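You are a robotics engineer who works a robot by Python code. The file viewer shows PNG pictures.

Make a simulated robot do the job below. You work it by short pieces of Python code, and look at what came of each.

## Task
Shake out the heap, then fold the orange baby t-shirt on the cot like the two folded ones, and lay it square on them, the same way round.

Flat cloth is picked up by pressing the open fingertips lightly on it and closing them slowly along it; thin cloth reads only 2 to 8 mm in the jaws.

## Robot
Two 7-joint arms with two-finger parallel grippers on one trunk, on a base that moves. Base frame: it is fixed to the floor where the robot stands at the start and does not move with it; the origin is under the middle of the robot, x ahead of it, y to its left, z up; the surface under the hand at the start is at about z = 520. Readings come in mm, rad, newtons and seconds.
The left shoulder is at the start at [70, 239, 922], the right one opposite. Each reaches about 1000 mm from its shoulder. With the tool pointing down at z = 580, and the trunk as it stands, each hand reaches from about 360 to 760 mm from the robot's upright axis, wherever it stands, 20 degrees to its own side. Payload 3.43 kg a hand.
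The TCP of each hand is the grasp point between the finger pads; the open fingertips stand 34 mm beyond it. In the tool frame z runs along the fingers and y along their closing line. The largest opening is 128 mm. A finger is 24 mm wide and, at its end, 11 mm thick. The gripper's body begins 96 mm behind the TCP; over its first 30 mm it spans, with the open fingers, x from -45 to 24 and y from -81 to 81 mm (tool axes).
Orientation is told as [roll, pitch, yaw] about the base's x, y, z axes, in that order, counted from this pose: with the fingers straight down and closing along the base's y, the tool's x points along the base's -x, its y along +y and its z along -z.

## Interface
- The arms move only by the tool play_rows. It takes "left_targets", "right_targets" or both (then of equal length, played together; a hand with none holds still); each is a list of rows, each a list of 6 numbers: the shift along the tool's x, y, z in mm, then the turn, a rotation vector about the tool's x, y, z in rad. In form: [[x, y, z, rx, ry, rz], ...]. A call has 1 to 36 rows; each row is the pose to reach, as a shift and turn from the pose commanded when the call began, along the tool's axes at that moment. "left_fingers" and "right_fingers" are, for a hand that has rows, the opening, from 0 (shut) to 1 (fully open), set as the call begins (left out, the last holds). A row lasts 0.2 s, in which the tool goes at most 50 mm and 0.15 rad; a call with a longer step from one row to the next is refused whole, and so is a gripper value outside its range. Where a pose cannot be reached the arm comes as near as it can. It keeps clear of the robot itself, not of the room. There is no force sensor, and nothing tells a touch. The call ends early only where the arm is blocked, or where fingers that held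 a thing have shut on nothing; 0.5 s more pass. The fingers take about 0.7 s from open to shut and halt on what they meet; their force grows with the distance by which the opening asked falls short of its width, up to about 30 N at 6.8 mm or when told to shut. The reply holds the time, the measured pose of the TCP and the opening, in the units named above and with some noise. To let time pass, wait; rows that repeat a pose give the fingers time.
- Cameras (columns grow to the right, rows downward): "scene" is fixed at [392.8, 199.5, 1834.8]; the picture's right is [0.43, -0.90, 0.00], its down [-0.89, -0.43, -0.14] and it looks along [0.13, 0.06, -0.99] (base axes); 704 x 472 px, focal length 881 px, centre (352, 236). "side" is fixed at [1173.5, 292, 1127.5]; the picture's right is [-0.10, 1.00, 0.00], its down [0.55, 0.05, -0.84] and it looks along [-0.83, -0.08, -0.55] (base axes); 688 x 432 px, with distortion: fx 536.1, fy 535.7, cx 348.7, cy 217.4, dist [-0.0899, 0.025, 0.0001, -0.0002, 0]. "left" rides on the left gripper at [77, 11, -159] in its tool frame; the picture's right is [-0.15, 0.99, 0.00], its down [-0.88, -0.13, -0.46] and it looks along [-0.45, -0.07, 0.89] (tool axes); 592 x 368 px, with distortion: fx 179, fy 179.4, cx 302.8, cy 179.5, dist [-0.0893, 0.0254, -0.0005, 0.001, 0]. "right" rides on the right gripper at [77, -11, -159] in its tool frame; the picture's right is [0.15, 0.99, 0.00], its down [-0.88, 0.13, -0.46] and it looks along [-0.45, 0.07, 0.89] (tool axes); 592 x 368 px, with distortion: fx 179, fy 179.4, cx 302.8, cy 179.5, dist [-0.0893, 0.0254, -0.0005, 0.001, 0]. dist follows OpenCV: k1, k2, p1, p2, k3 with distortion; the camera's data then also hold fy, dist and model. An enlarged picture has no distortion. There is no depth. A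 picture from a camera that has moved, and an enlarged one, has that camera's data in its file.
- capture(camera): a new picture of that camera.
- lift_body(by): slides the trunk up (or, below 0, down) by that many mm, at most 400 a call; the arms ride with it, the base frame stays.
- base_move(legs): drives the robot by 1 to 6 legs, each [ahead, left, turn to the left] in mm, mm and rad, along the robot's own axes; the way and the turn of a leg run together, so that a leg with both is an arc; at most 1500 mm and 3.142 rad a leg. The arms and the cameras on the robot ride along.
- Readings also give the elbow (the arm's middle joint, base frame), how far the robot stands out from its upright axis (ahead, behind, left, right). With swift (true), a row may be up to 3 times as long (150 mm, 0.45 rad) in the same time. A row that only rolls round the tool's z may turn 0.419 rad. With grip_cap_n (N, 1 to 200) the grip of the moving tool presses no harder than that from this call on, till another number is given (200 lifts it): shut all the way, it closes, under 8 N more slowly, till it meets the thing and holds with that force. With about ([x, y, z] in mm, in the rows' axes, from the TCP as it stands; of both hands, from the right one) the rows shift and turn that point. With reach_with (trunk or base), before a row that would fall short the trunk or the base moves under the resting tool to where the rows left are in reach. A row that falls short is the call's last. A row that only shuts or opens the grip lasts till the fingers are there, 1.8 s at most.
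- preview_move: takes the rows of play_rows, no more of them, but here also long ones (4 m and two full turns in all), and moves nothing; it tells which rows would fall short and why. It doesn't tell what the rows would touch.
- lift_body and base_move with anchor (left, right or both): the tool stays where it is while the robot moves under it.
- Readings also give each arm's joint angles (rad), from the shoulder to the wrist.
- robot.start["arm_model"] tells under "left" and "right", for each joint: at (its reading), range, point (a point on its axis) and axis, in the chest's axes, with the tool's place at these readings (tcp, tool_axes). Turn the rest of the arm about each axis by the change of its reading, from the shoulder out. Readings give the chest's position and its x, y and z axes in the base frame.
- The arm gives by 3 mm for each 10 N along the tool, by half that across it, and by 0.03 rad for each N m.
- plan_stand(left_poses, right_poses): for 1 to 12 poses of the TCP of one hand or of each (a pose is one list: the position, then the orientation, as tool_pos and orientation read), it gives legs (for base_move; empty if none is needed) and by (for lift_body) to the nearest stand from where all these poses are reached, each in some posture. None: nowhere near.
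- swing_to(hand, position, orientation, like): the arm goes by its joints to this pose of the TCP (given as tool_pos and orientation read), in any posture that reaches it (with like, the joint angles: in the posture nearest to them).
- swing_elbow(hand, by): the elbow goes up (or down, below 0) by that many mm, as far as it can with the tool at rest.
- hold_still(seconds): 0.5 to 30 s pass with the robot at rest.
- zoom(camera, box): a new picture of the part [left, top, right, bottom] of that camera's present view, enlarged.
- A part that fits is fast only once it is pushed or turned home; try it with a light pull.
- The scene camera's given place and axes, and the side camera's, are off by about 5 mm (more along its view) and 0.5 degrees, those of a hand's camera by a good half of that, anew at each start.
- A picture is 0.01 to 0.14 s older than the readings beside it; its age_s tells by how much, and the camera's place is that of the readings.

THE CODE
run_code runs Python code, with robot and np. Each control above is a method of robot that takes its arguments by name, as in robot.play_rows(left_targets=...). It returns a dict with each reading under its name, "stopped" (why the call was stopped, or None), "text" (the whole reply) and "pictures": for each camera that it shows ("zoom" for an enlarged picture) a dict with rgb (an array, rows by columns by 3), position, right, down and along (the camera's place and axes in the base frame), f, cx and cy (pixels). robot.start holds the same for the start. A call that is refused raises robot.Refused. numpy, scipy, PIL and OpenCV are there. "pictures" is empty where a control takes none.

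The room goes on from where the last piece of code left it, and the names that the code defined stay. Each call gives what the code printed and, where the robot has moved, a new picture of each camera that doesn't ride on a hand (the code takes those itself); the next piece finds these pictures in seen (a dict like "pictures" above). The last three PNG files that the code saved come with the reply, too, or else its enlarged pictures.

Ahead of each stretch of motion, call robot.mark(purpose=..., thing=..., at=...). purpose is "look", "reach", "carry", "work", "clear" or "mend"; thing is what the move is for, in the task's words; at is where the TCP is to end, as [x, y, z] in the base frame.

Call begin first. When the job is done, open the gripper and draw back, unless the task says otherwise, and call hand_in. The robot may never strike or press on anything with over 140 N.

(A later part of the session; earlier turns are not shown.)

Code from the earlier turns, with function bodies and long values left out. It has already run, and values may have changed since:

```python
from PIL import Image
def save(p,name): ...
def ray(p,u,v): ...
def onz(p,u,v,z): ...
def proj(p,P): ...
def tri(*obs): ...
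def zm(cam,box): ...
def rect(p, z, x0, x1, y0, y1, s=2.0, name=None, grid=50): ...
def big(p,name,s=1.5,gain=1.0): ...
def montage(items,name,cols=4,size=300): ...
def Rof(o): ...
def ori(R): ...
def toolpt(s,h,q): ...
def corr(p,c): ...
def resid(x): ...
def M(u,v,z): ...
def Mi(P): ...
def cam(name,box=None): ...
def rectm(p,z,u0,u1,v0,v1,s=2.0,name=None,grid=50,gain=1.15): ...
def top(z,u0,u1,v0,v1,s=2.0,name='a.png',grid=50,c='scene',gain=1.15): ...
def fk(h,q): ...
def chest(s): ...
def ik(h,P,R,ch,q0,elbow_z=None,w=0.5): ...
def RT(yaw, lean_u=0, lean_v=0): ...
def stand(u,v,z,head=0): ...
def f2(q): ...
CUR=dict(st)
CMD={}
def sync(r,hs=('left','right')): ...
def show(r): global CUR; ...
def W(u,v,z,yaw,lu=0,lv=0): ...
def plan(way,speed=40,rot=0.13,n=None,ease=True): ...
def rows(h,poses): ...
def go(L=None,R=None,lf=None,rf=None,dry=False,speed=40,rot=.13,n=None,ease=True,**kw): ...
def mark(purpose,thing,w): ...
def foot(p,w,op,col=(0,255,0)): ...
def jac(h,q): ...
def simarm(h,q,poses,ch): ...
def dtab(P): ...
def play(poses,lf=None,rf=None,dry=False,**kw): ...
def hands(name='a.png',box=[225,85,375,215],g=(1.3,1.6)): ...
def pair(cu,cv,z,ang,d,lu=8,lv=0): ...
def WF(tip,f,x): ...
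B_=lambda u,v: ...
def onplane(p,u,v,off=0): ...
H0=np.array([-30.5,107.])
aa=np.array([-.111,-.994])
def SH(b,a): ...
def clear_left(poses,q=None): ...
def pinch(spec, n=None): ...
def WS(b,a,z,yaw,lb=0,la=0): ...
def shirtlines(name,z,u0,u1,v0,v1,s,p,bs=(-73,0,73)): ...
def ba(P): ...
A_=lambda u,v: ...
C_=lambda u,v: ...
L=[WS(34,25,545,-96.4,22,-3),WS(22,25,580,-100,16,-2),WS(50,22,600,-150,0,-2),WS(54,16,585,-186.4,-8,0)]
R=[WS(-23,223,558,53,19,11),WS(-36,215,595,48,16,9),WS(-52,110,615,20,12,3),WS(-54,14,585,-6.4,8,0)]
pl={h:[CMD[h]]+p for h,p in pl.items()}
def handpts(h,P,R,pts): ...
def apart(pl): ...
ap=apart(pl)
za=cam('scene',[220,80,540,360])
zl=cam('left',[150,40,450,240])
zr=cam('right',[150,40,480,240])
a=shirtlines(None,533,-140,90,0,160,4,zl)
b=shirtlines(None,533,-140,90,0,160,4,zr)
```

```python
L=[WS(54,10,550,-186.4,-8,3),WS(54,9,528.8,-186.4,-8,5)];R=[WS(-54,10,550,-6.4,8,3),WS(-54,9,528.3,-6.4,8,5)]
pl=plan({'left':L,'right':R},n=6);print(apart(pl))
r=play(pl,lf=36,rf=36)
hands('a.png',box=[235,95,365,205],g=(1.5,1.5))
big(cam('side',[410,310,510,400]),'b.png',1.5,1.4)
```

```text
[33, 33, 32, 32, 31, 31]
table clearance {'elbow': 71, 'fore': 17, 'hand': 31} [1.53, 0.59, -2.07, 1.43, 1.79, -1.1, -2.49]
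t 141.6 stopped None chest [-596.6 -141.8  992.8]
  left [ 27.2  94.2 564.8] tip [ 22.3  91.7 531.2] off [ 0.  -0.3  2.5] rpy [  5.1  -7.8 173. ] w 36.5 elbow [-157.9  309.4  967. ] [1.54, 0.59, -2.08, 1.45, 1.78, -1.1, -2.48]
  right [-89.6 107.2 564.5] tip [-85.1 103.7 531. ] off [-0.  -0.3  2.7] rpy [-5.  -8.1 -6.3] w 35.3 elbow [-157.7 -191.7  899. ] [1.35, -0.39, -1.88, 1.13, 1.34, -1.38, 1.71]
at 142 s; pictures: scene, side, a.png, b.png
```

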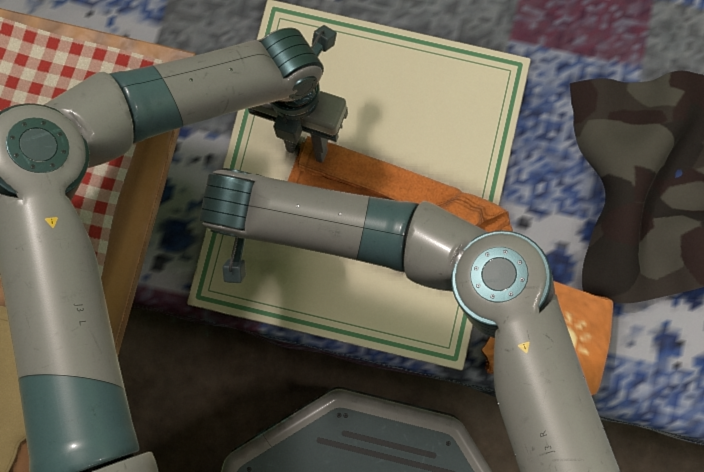

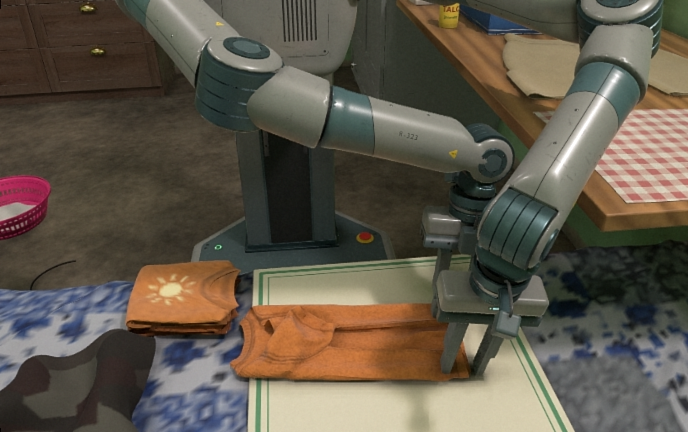

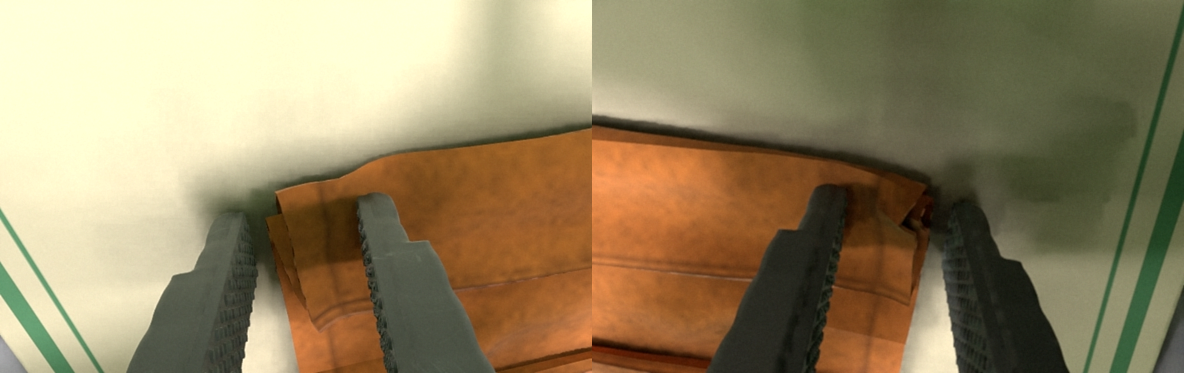

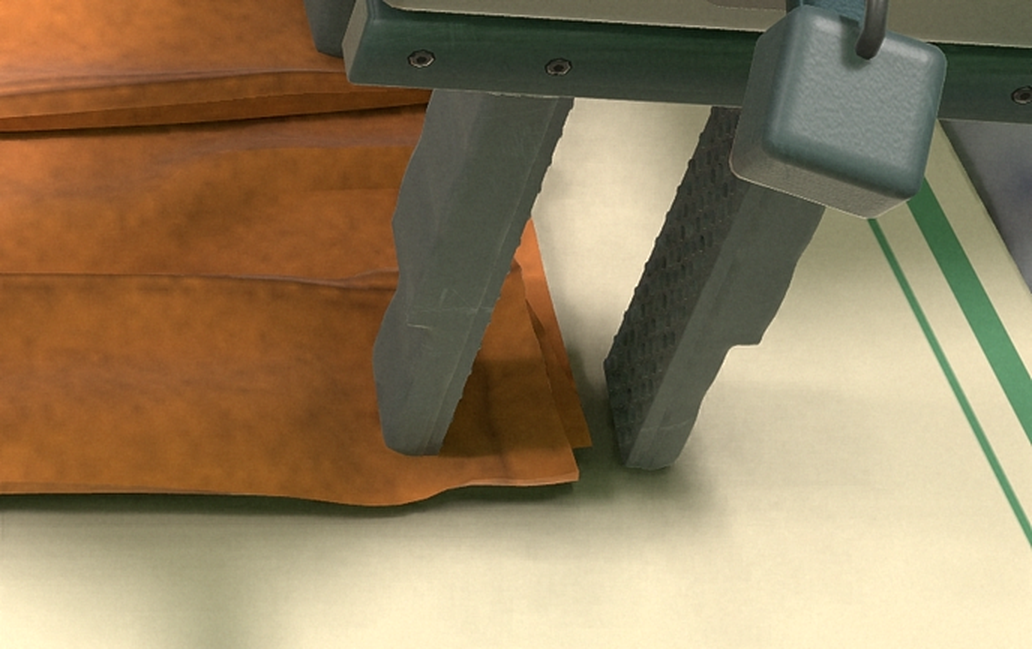

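```python
r=pinch({'left':([*(15*aa),.6],30),'right':([*(15*aa),.8],30)})
hands('a.png',box=[235,95,365,205],g=(1.5,1.5))
big(cam('side',[410,310,510,400]),'b.png',1.5,1.4)
```

```text
table clearance {'elbow': 72, 'fore': 19, 'hand': 40} [1.53, 0.56, -2.07, 1.44, 1.79, -1.1, -2.46]
t 144.0 stopped None chest [-596.6 -141.6  992.7]
  left [ 26.4  80.2 564.6] tip [ 21.4  77.8 531.1] off [0.8 0.7 1.7] rpy [  5.1  -7.9 173.3] w 5.7 elbow [-153.3  302.3  965. ] [1.54, 0.57, -2.07, 1.45, 1.78, -1.1, -2.45]
  right [-91.   93.3 565.3] tip [-86.6  89.7 531.8] off [0.2 0.7 2.7] rpy [-5.1 -8.1 -6.2] w 4.2 elbow [-150.6 -206.5  901. ] [1.36, -0.35, -1.88, 1.19, 1.33, -1.39, 1.74]
at 144 s; pictures: scene, side, a.png, b.png
```

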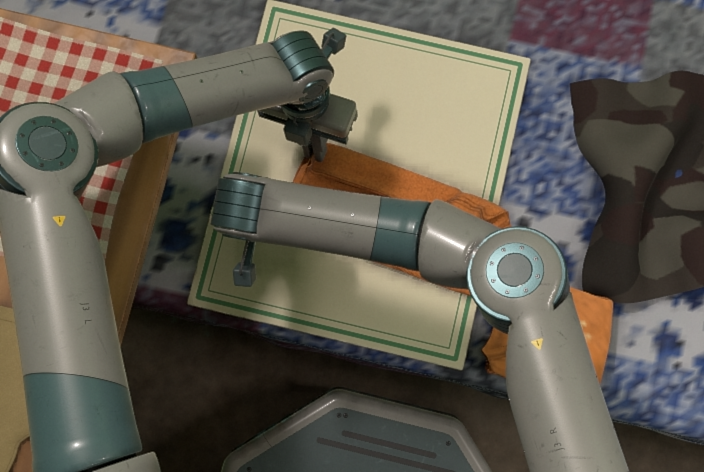

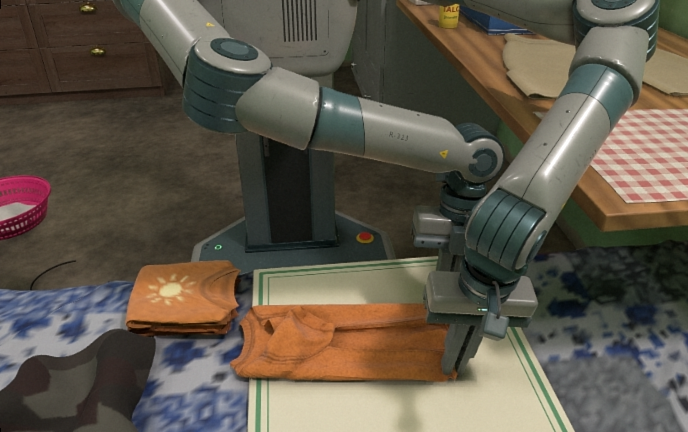

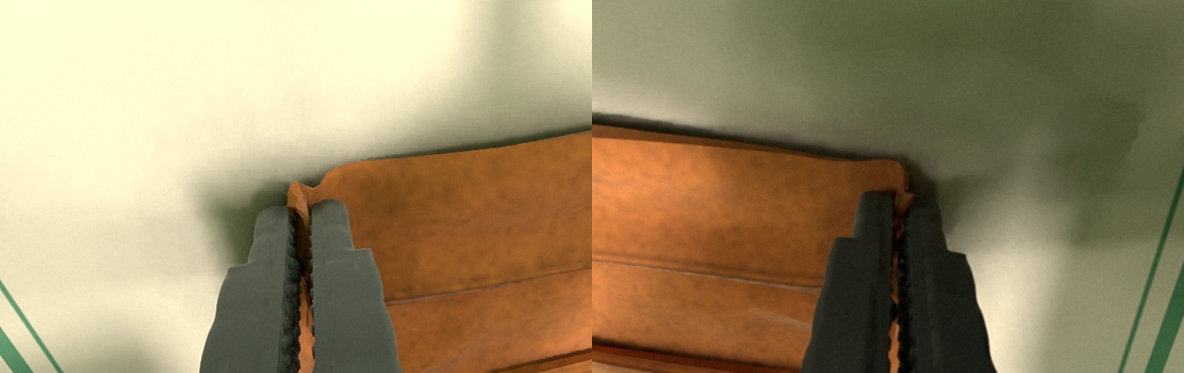

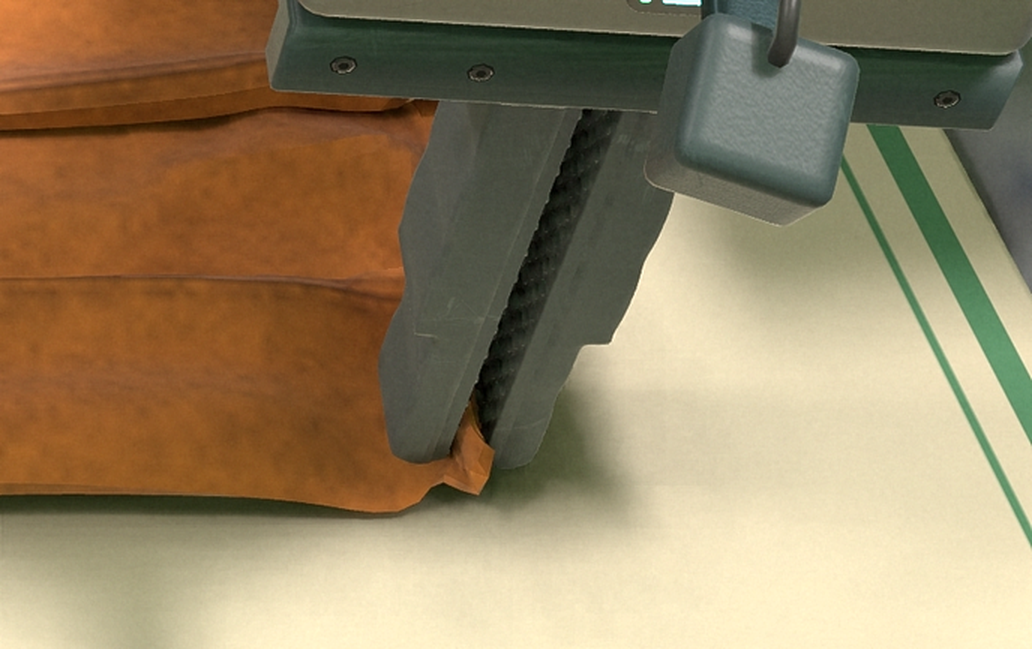

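```python
H0=H0-25*aa
path=[(24,541,-7),(42,603,-9),(100,653,-10),(165,666,-11),(235,638,-13),(282,586,-15),(297,548,-16)]
L=[WS(54,a,z,-186.4,-8,la) for a,z,la in path];R=[WS(-54,a,z,-6.4,8,la) for a,z,la in path]
pl=plan({'left':L,'right':R},speed=24,rot=.1);print(apart(pl))
mark('work','fold the orange baby t-shirt in half',R[-1])
r=play(pl,lf=0,rf=0,grip_cap_n=200)
za=cam('scene',[220,80,540,360]);shirtlines('a.png',540,-220,170,-260,160,2.4,za)
big(cam('side',[220,270,430,410]),'b.png',1.8,1.4)
hands('c.png',box=[170,50,430,230],g=(1.4,1.4))
```

```text
[35, 37, 40, 42, 42, 42, 43, 44, 45, 47, 49, 51, 53, 55, 55, 55, 55, 55, 55, 55, 55, 55, 55, 55]
t 150.3 stopped None chest [-595.9 -144.3  990.8]
  left [  -3.  -179.4  580.7] tip [  -6.6 -169.5  548.4] off [ 0.4 -0.2  0.3] rpy [-16.2  -7.9 174.7] w 4.2 elbow [-106.8   22.4  970. ] [1.56, -0.1, -2.13, 1.19, 1.79, -1.36, -2.01]
  right [-120.5 -166.1  580.7] tip [-114.7 -157.5  548.3] off [-0.4  0.   0.3] rpy [15.8 -8.  -7.7] w 3.8 elbow [-147.5 -550.8  895. ] [1.35, 0.47, -1.87, 2.12, 0.96, -1.13, 1.91]
at 150 s; pictures: scene, side, a.png, b.png, c.png
```

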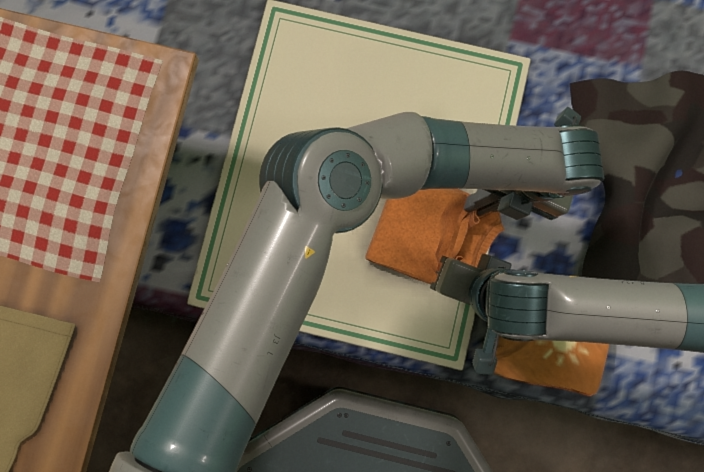

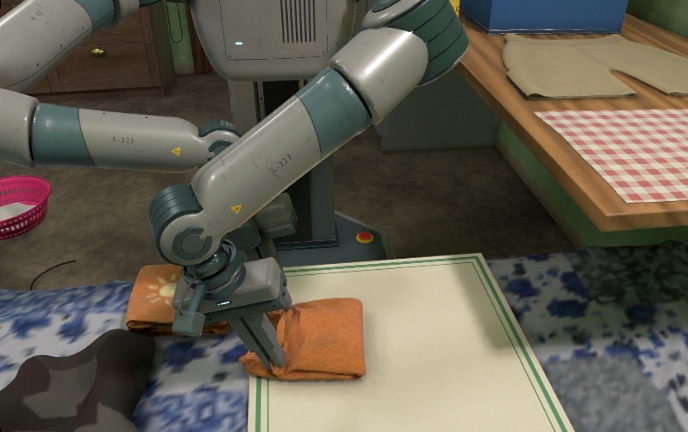

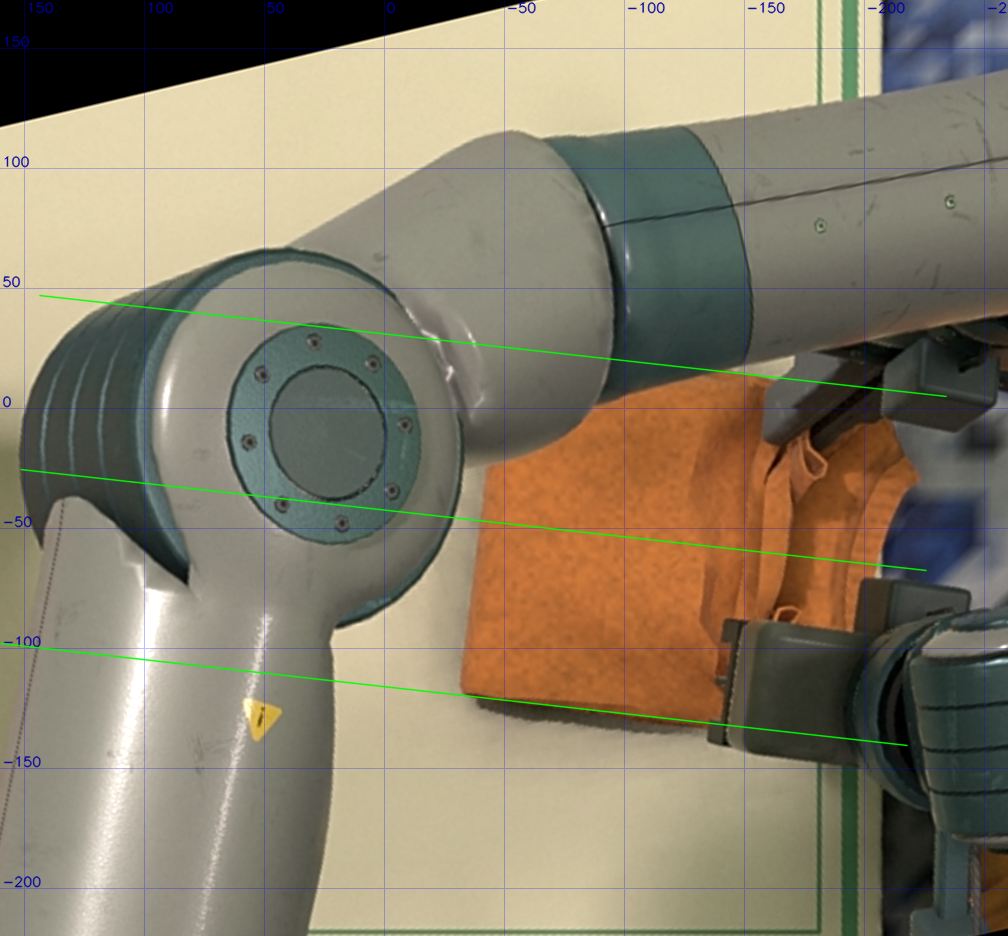

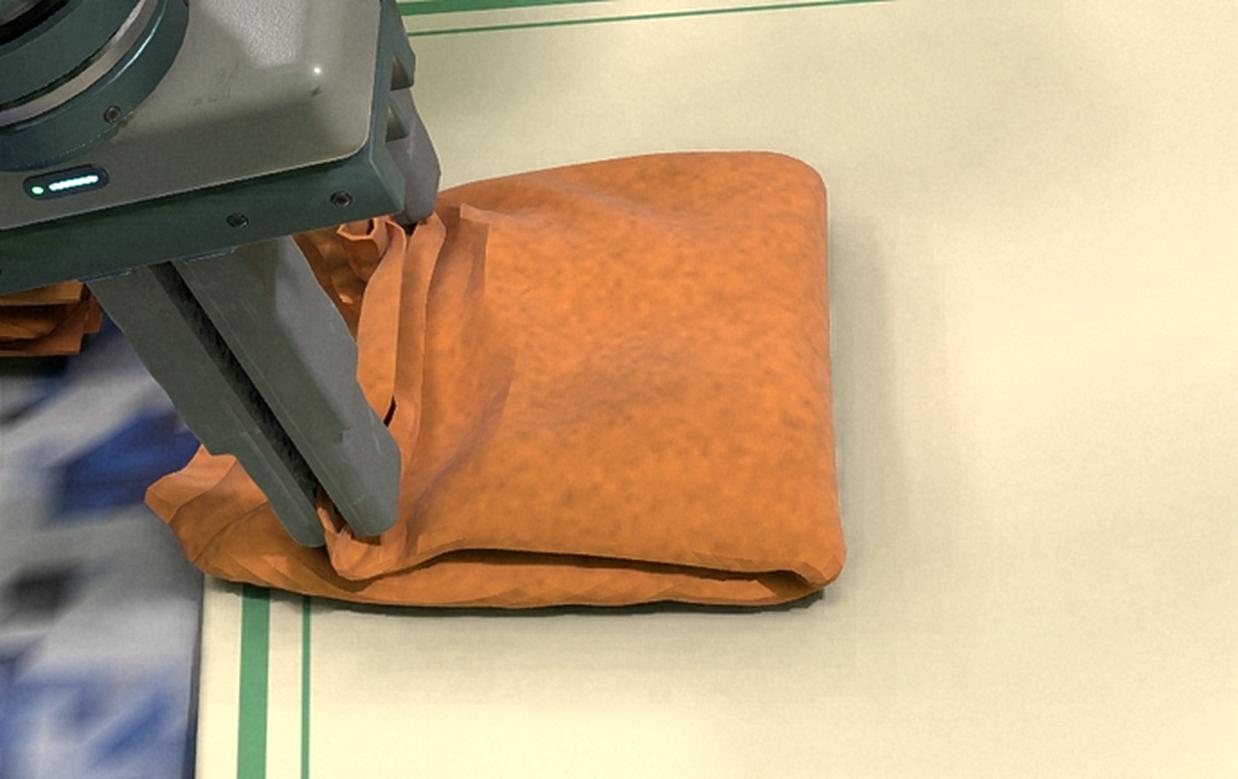

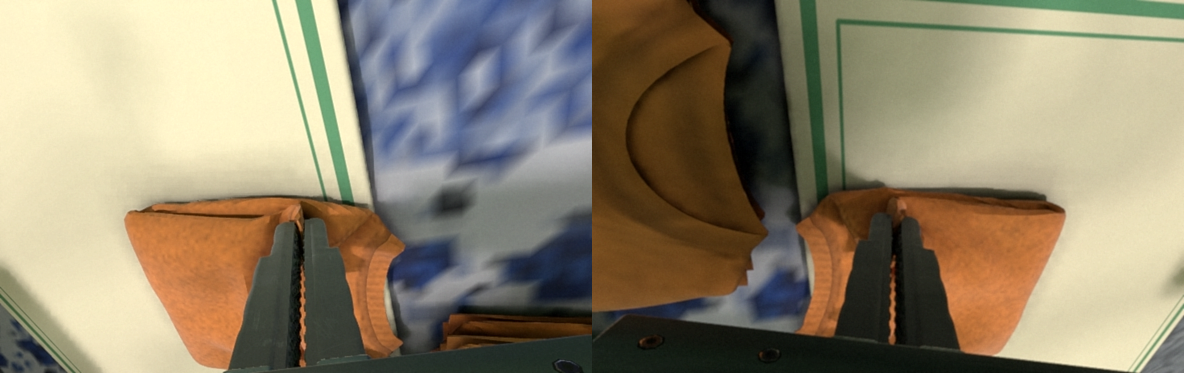

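```python
r=go(L=[WS(54,307,547,-186.4,-8,-26)],R=[WS(-54,307,547,-6.4,8,-26)],n=4)
L=[WS(54,310,553,-186.4,-8,-26),WS(56,326,590,-186.4,-8,-15)];R=[WS(-54,310,553,-6.4,8,-26),WS(-56,326,590,-6.4,8,-15)]
pl=plan({'left':L,'right':R},n=5);pl={h:[CMD[h]]+p for h,p in pl.items()}
mark('reach','collar end of the folded orange baby t-shirt',WS(-58,330,530,-6.4))
r=play(pl,lf=24,rf=24)
za=cam('scene',[330,130,560,350]);shirtlines('a.png',540,-190,60,-280,0,3.4,za)
big(cam('side',[220,270,430,410]),'b.png',1.8,1.4)
hands('c.png',box=[170,50,430,230],g=(1.4,1.4))
```

```text
t 151.7 stopped None chest [-595.9 -144.6  990.1]
  left [  -5.  -194.2  577.6] tip [  -7.8 -178.9  547.3] off [0.2 0.4 0.4] rpy [-26.1  -7.6 175.4] w 3.8 elbow [-120.2  -25.9  940. ] [1.49, -0.22, -2.1, 1.03, 1.7, -1.56, -2.0]
  right [-122.2 -181.5  577.5] tip [-116.  -167.2  547.2] off [-0.5  0.1  0.3] rpy [26.1 -7.7 -8.1] w 3.8 elbow [-180.8 -606.   878. ] [1.28, 0.62, -1.84, 2.15, 0.86, -0.94, 1.84]
t 153.8 stopped None chest [-595.8 -144.5  991.1]
  left [  -4.3 -207.9  622.5] tip [  -7.9 -198.5  590. ] off [ 0.3 -0.3 -0. ] rpy [-15.4  -7.9 174.4] w 23.9 elbow [-107.6   18.5  972. ] [1.56, -0.11, -1.98, 1.18, 1.73, -1.49, -1.99]
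  right [-125.5 -194.7  622.8] tip [-119.8 -186.4  590.3] off [-0.3 -0.5  0.3] rpy [15.3 -8.  -7.7] w 23.6 elbow [-153.8 -580.1  930. ] [1.43, 0.55, -1.85, 2.21, 1.03, -1.15, 1.9]
at 154 s; pictures: scene, side, a.png, b.png, c.png
```

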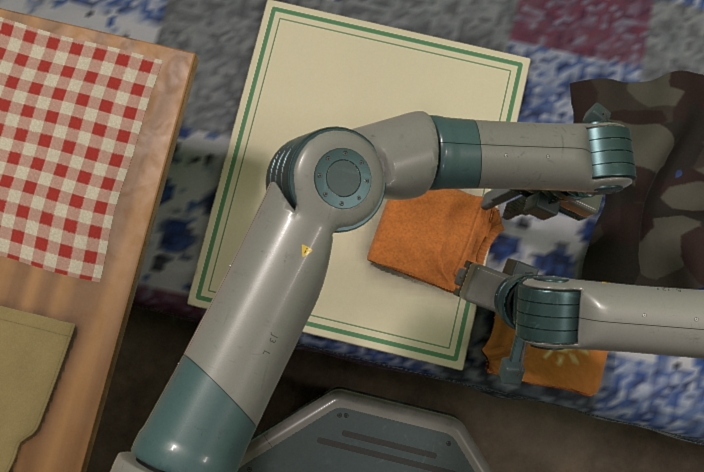

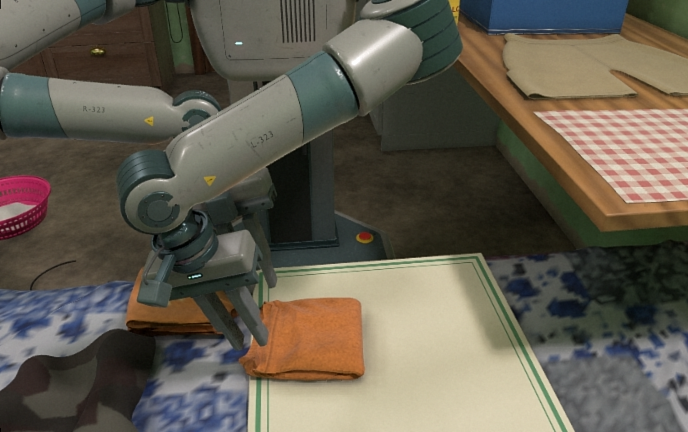

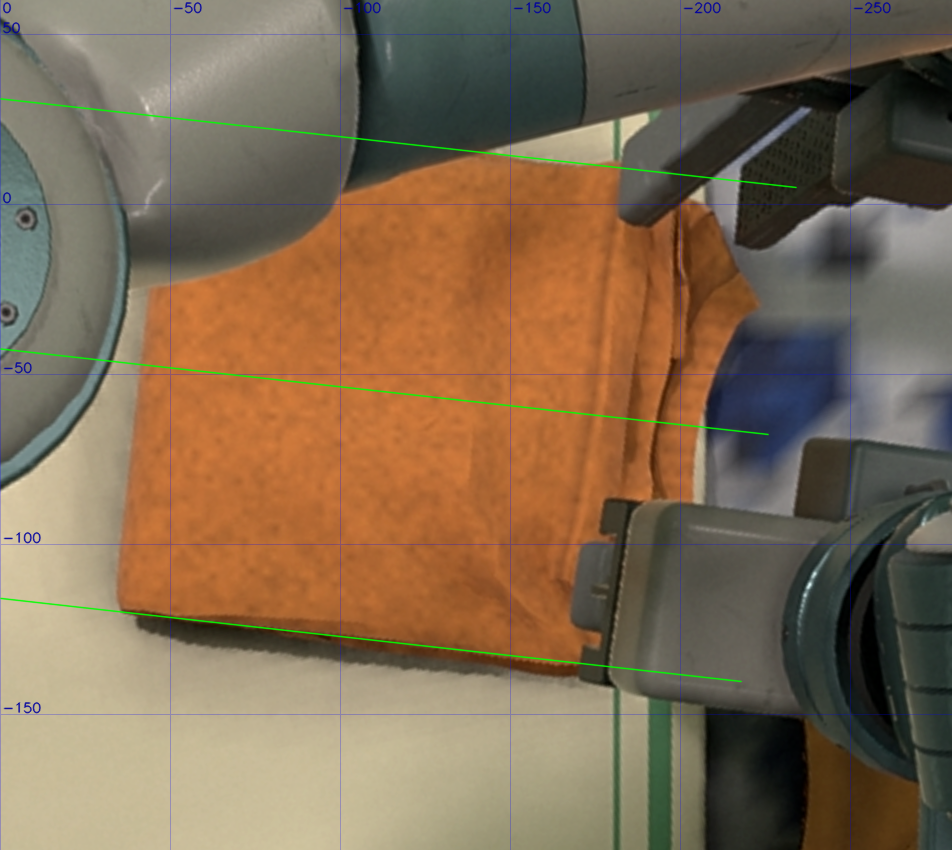

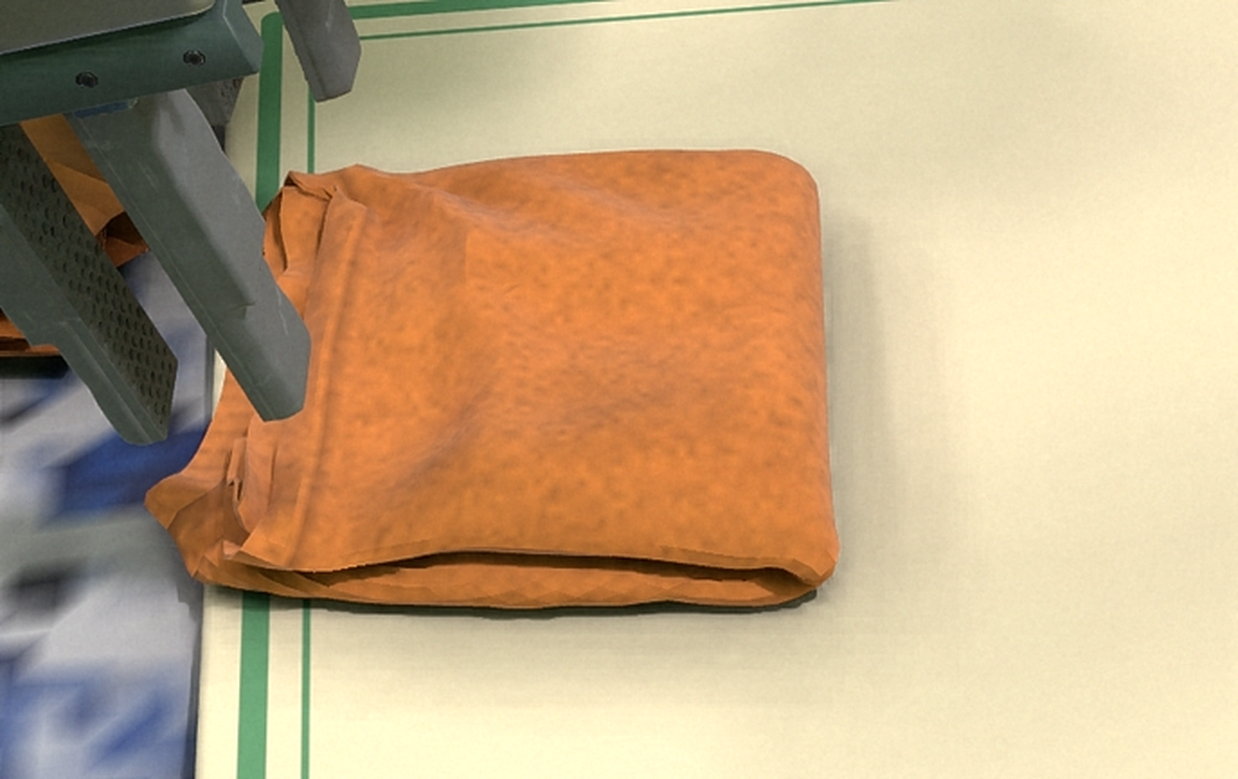

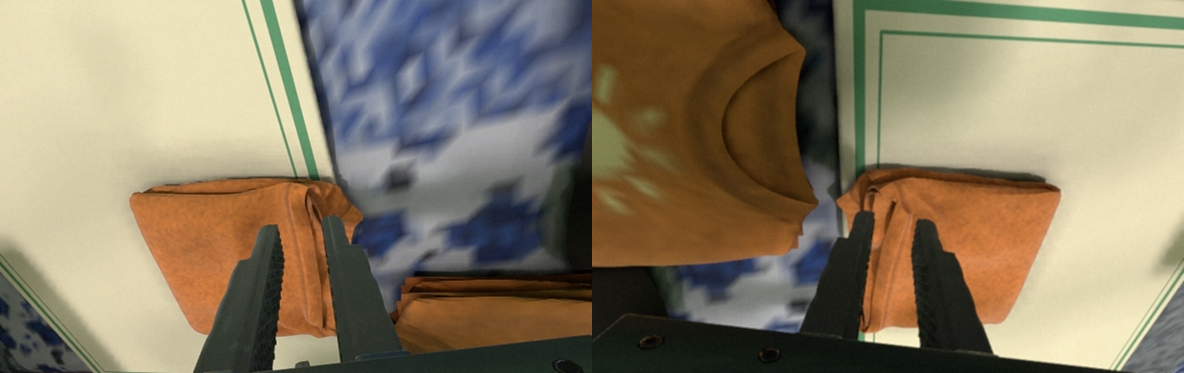

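```python
zl=cam('left',[255,115,365,205]);zr=cam('right',[235,110,345,200])
big(zl,'b.png',1.9,1.5);big(zr,'c.png',1.9,1.5)
zl2=cam('left',[215,100,385,230]);zr2=cam('right',[215,100,385,230])
a=shirtlines(None,534,-160,40,-250,-130,5,zl2);b=shirtlines(None,534,-160,40,-250,-130,5,zr2)
Image.fromarray(np.hstack([a,b])).save('a.png')
```

```text
at 154 s; pictures: b.png, c.png, a.png
```

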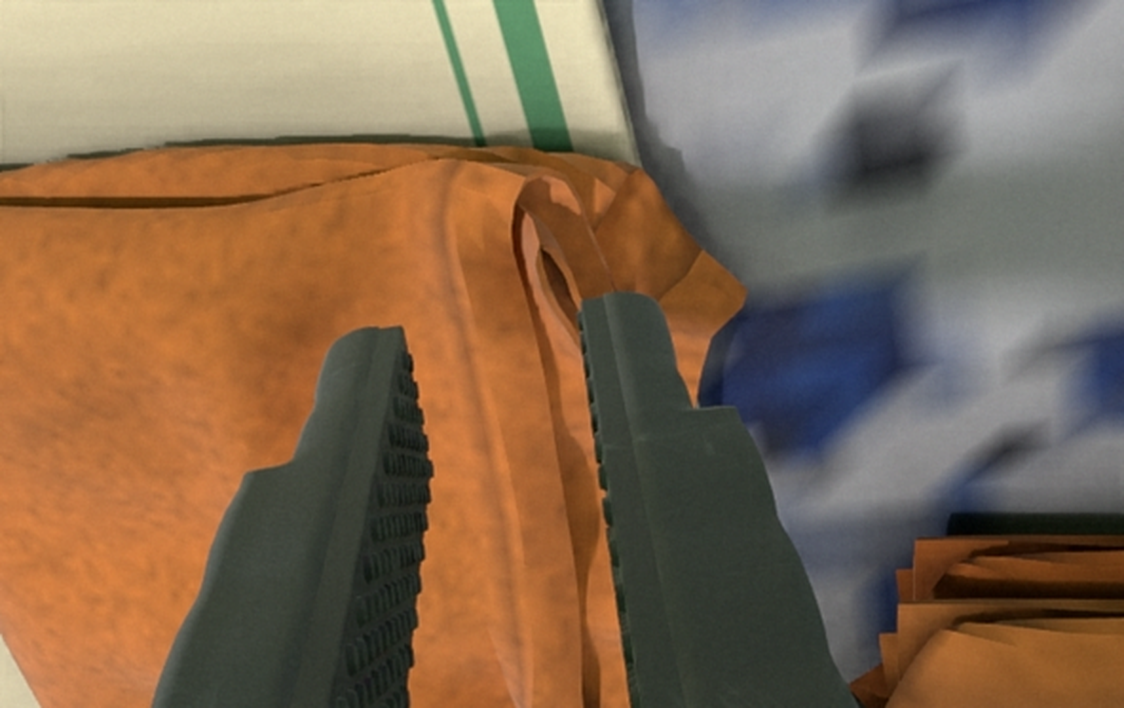

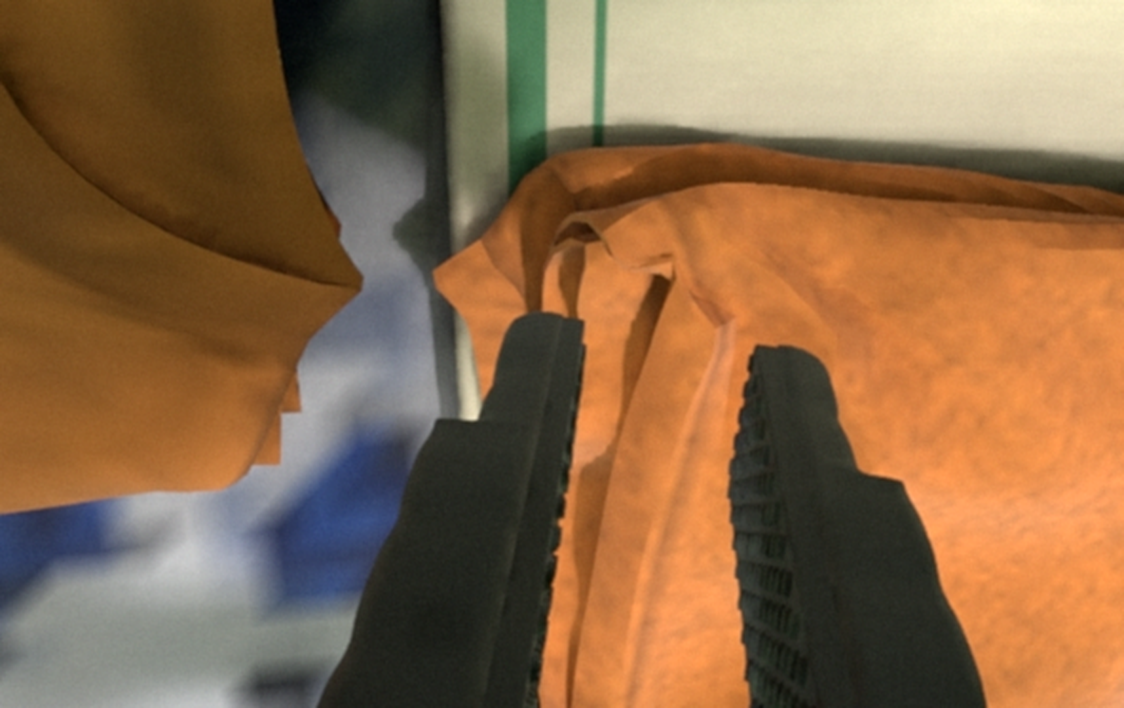

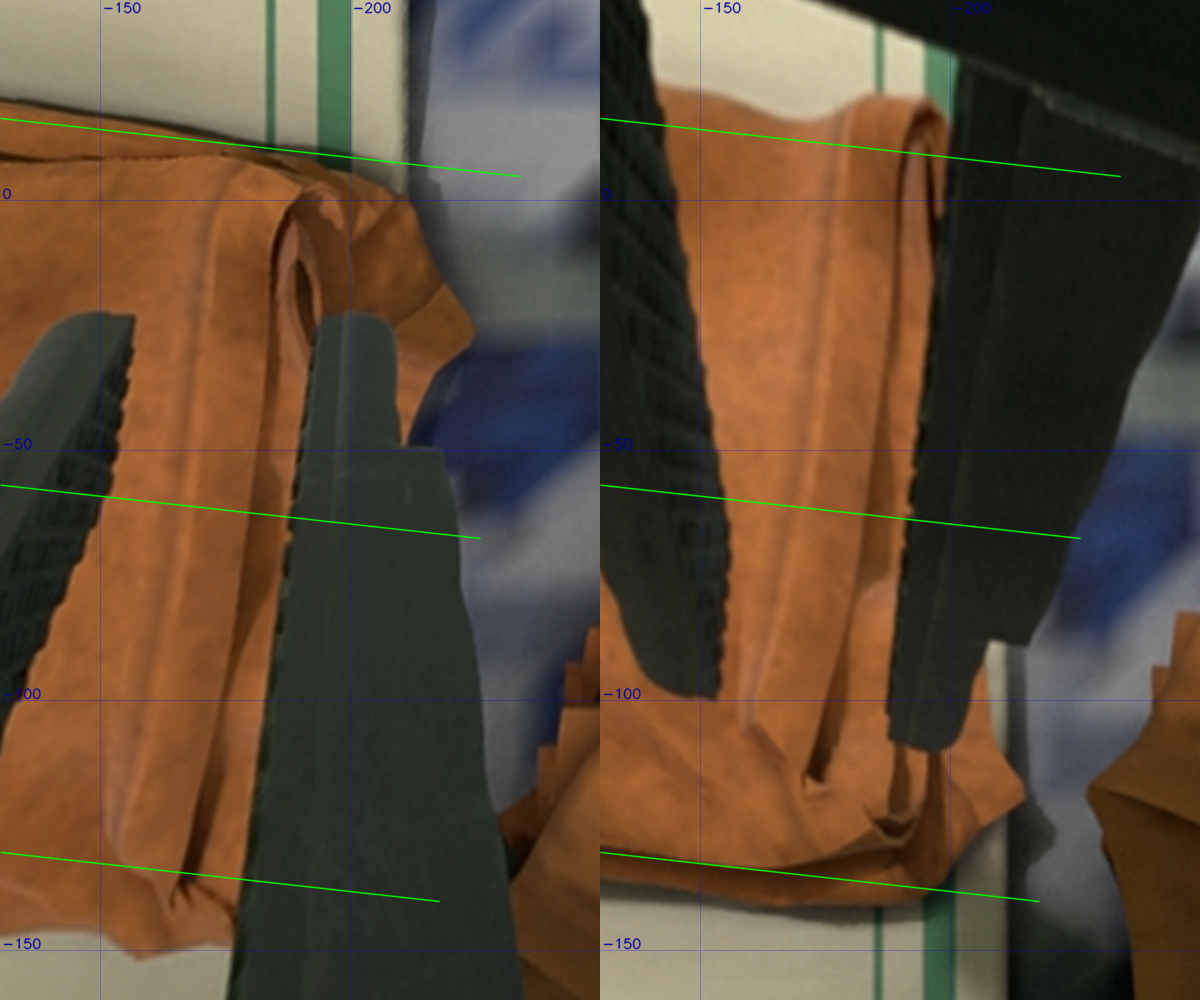

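```python
gN=np.array([-124.7,-187.6]);nN=np.array([-.5,-.866]);gF=np.array([-7,-198.3]);nF=np.array([.208,-.978])
L=[W(*gF,566,-170,-7.3,7),W(*gF,531.5,-168,-7.3,5.6)];R=[W(*(gN-1.5*nN),566,-28,8.7,5),W(*gN,531.5,-30,8.7,3.1)]
pl=plan({'left':L,'right':R},n=8);ap=apart(pl);print(ap);assert min(ap)>15
r=play(pl,lf=44,rf=40)
zl=cam('left',[245,110,365,205]);zr=cam('right',[240,110,360,205])
big(zl,'b.png',1.6,1.5);big(zr,'c.png',1.6,1.5)
big(cam('side',[220,290,340,400]),'a.png',1.5,1.4)
```

```text
[61, 61, 61, 61, 54, 46, 44, 43]
t 155.9 stopped None chest [-596.1 -144.   990.9]
  left [  -2.5 -201.2  567. ] tip [  -7.  -197.9  533.4] off [0.2 0.5 1.9] rpy [  -7.    -6.2 -167.7] w 44.1 elbow [-105.3   57.9  938. ] [1.48, -0.02, -1.98, 1.22, 1.72, -1.29, -1.72]
  right [-130.2 -189.2  566.8] tip [-124.9 -187.2  533.3] off [-0.4  0.3  1.7] rpy [  7.5  -6.2 -30.3] w 39.9 elbow [-140.8 -528.7  885. ] [1.33, 0.42, -1.86, 2.1, 1.0, -1.33, 2.31]
at 156 s; pictures: scene, side, b.png, c.png, a.png
```

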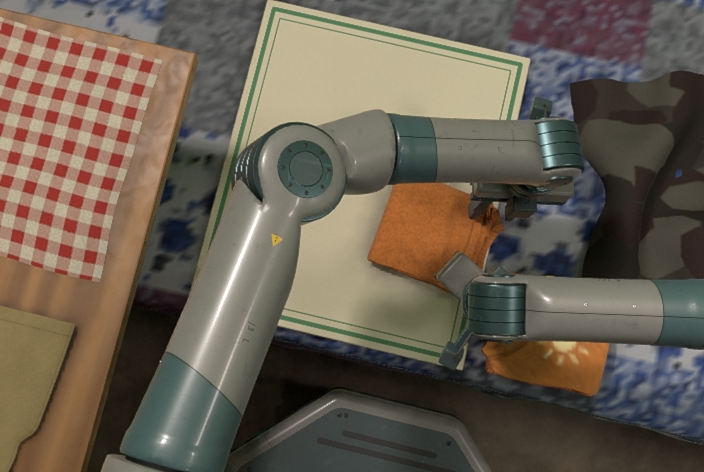

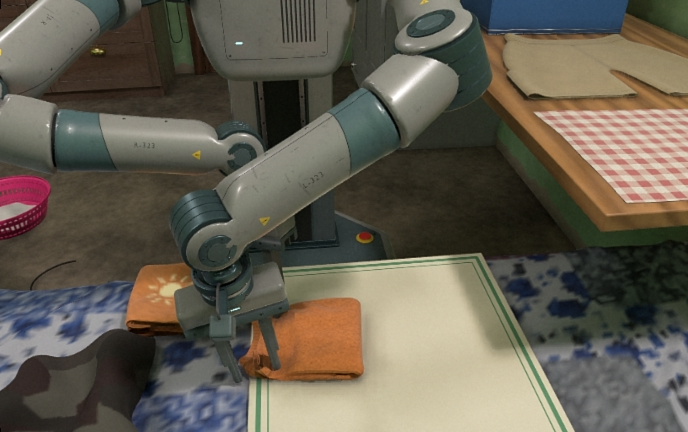

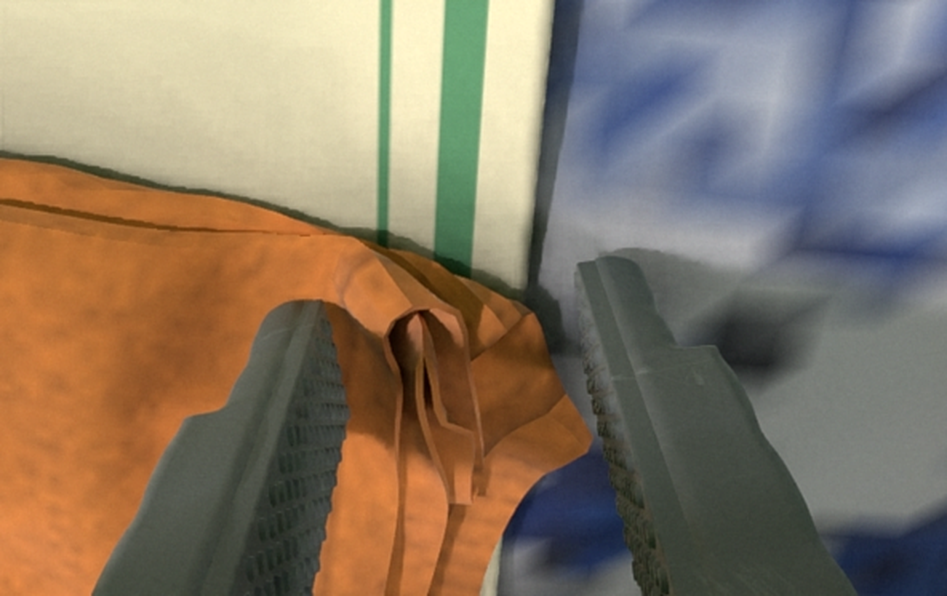

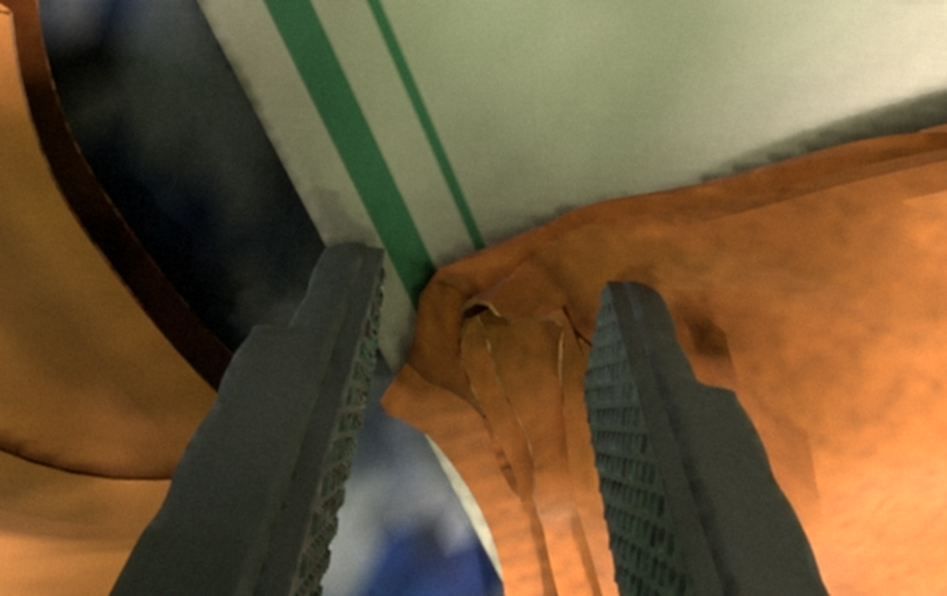

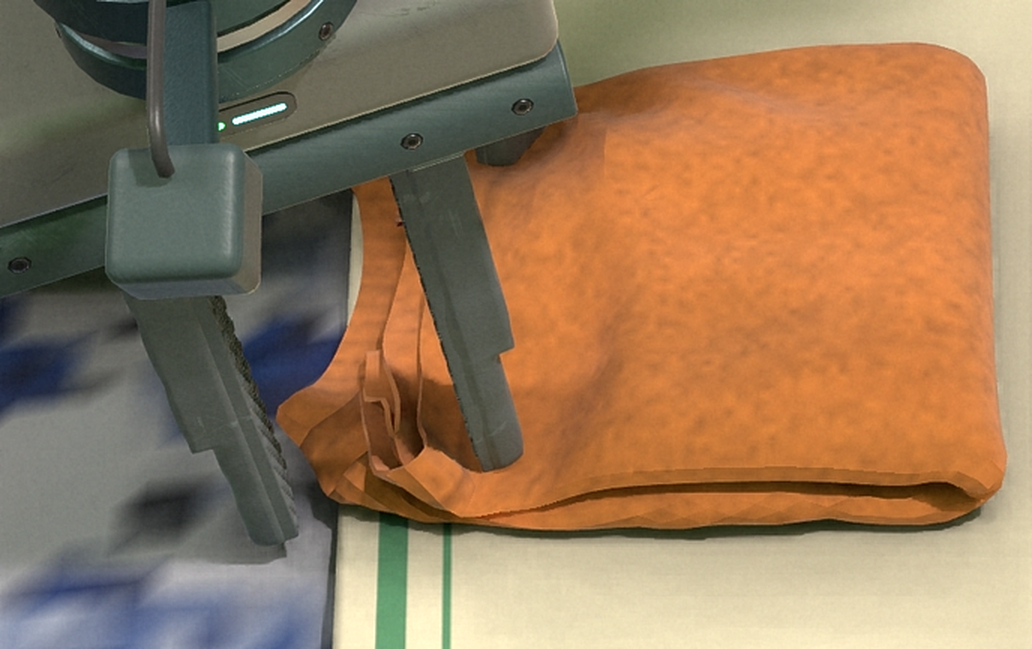

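```python
r=pinch({'left':([*(-18*nF),1.6],36),'right':([*(-16.5*nN),1.5],33)})
zl=cam('left',[245,110,365,205]);zr=cam('right',[240,110,360,205])
big(zl,'b.png',1.6,1.5);big(zr,'c.png',1.6,1.5)
big(cam('side',[220,290,340,400]),'a.png',1.5,1.4)
```

```text
t 158.9 stopped None chest [-596.5 -144.1  990.8]
  left [  -6.1 -184.5  568.6] tip [ -10.4 -181.2  535. ] off [ 0.3 -0.5  1.9] rpy [  -7.1   -5.9 -167.5] w 8.7 elbow [-103.5   75.9  942. ] [1.48, 0.03, -1.99, 1.28, 1.7, -1.28, -1.7]
  right [-122.1 -175.3  568.5] tip [-116.8 -173.4  535. ] off [-0.5 -0.1  1.9] rpy [  7.3  -6.  -30.5] w 7.2 elbow [-135.9 -515.4  885. ] [1.33, 0.38, -1.85, 2.05, 1.02, -1.34, 2.3]
at 159 s; pictures: scene, side, b.png, c.png, a.png
```

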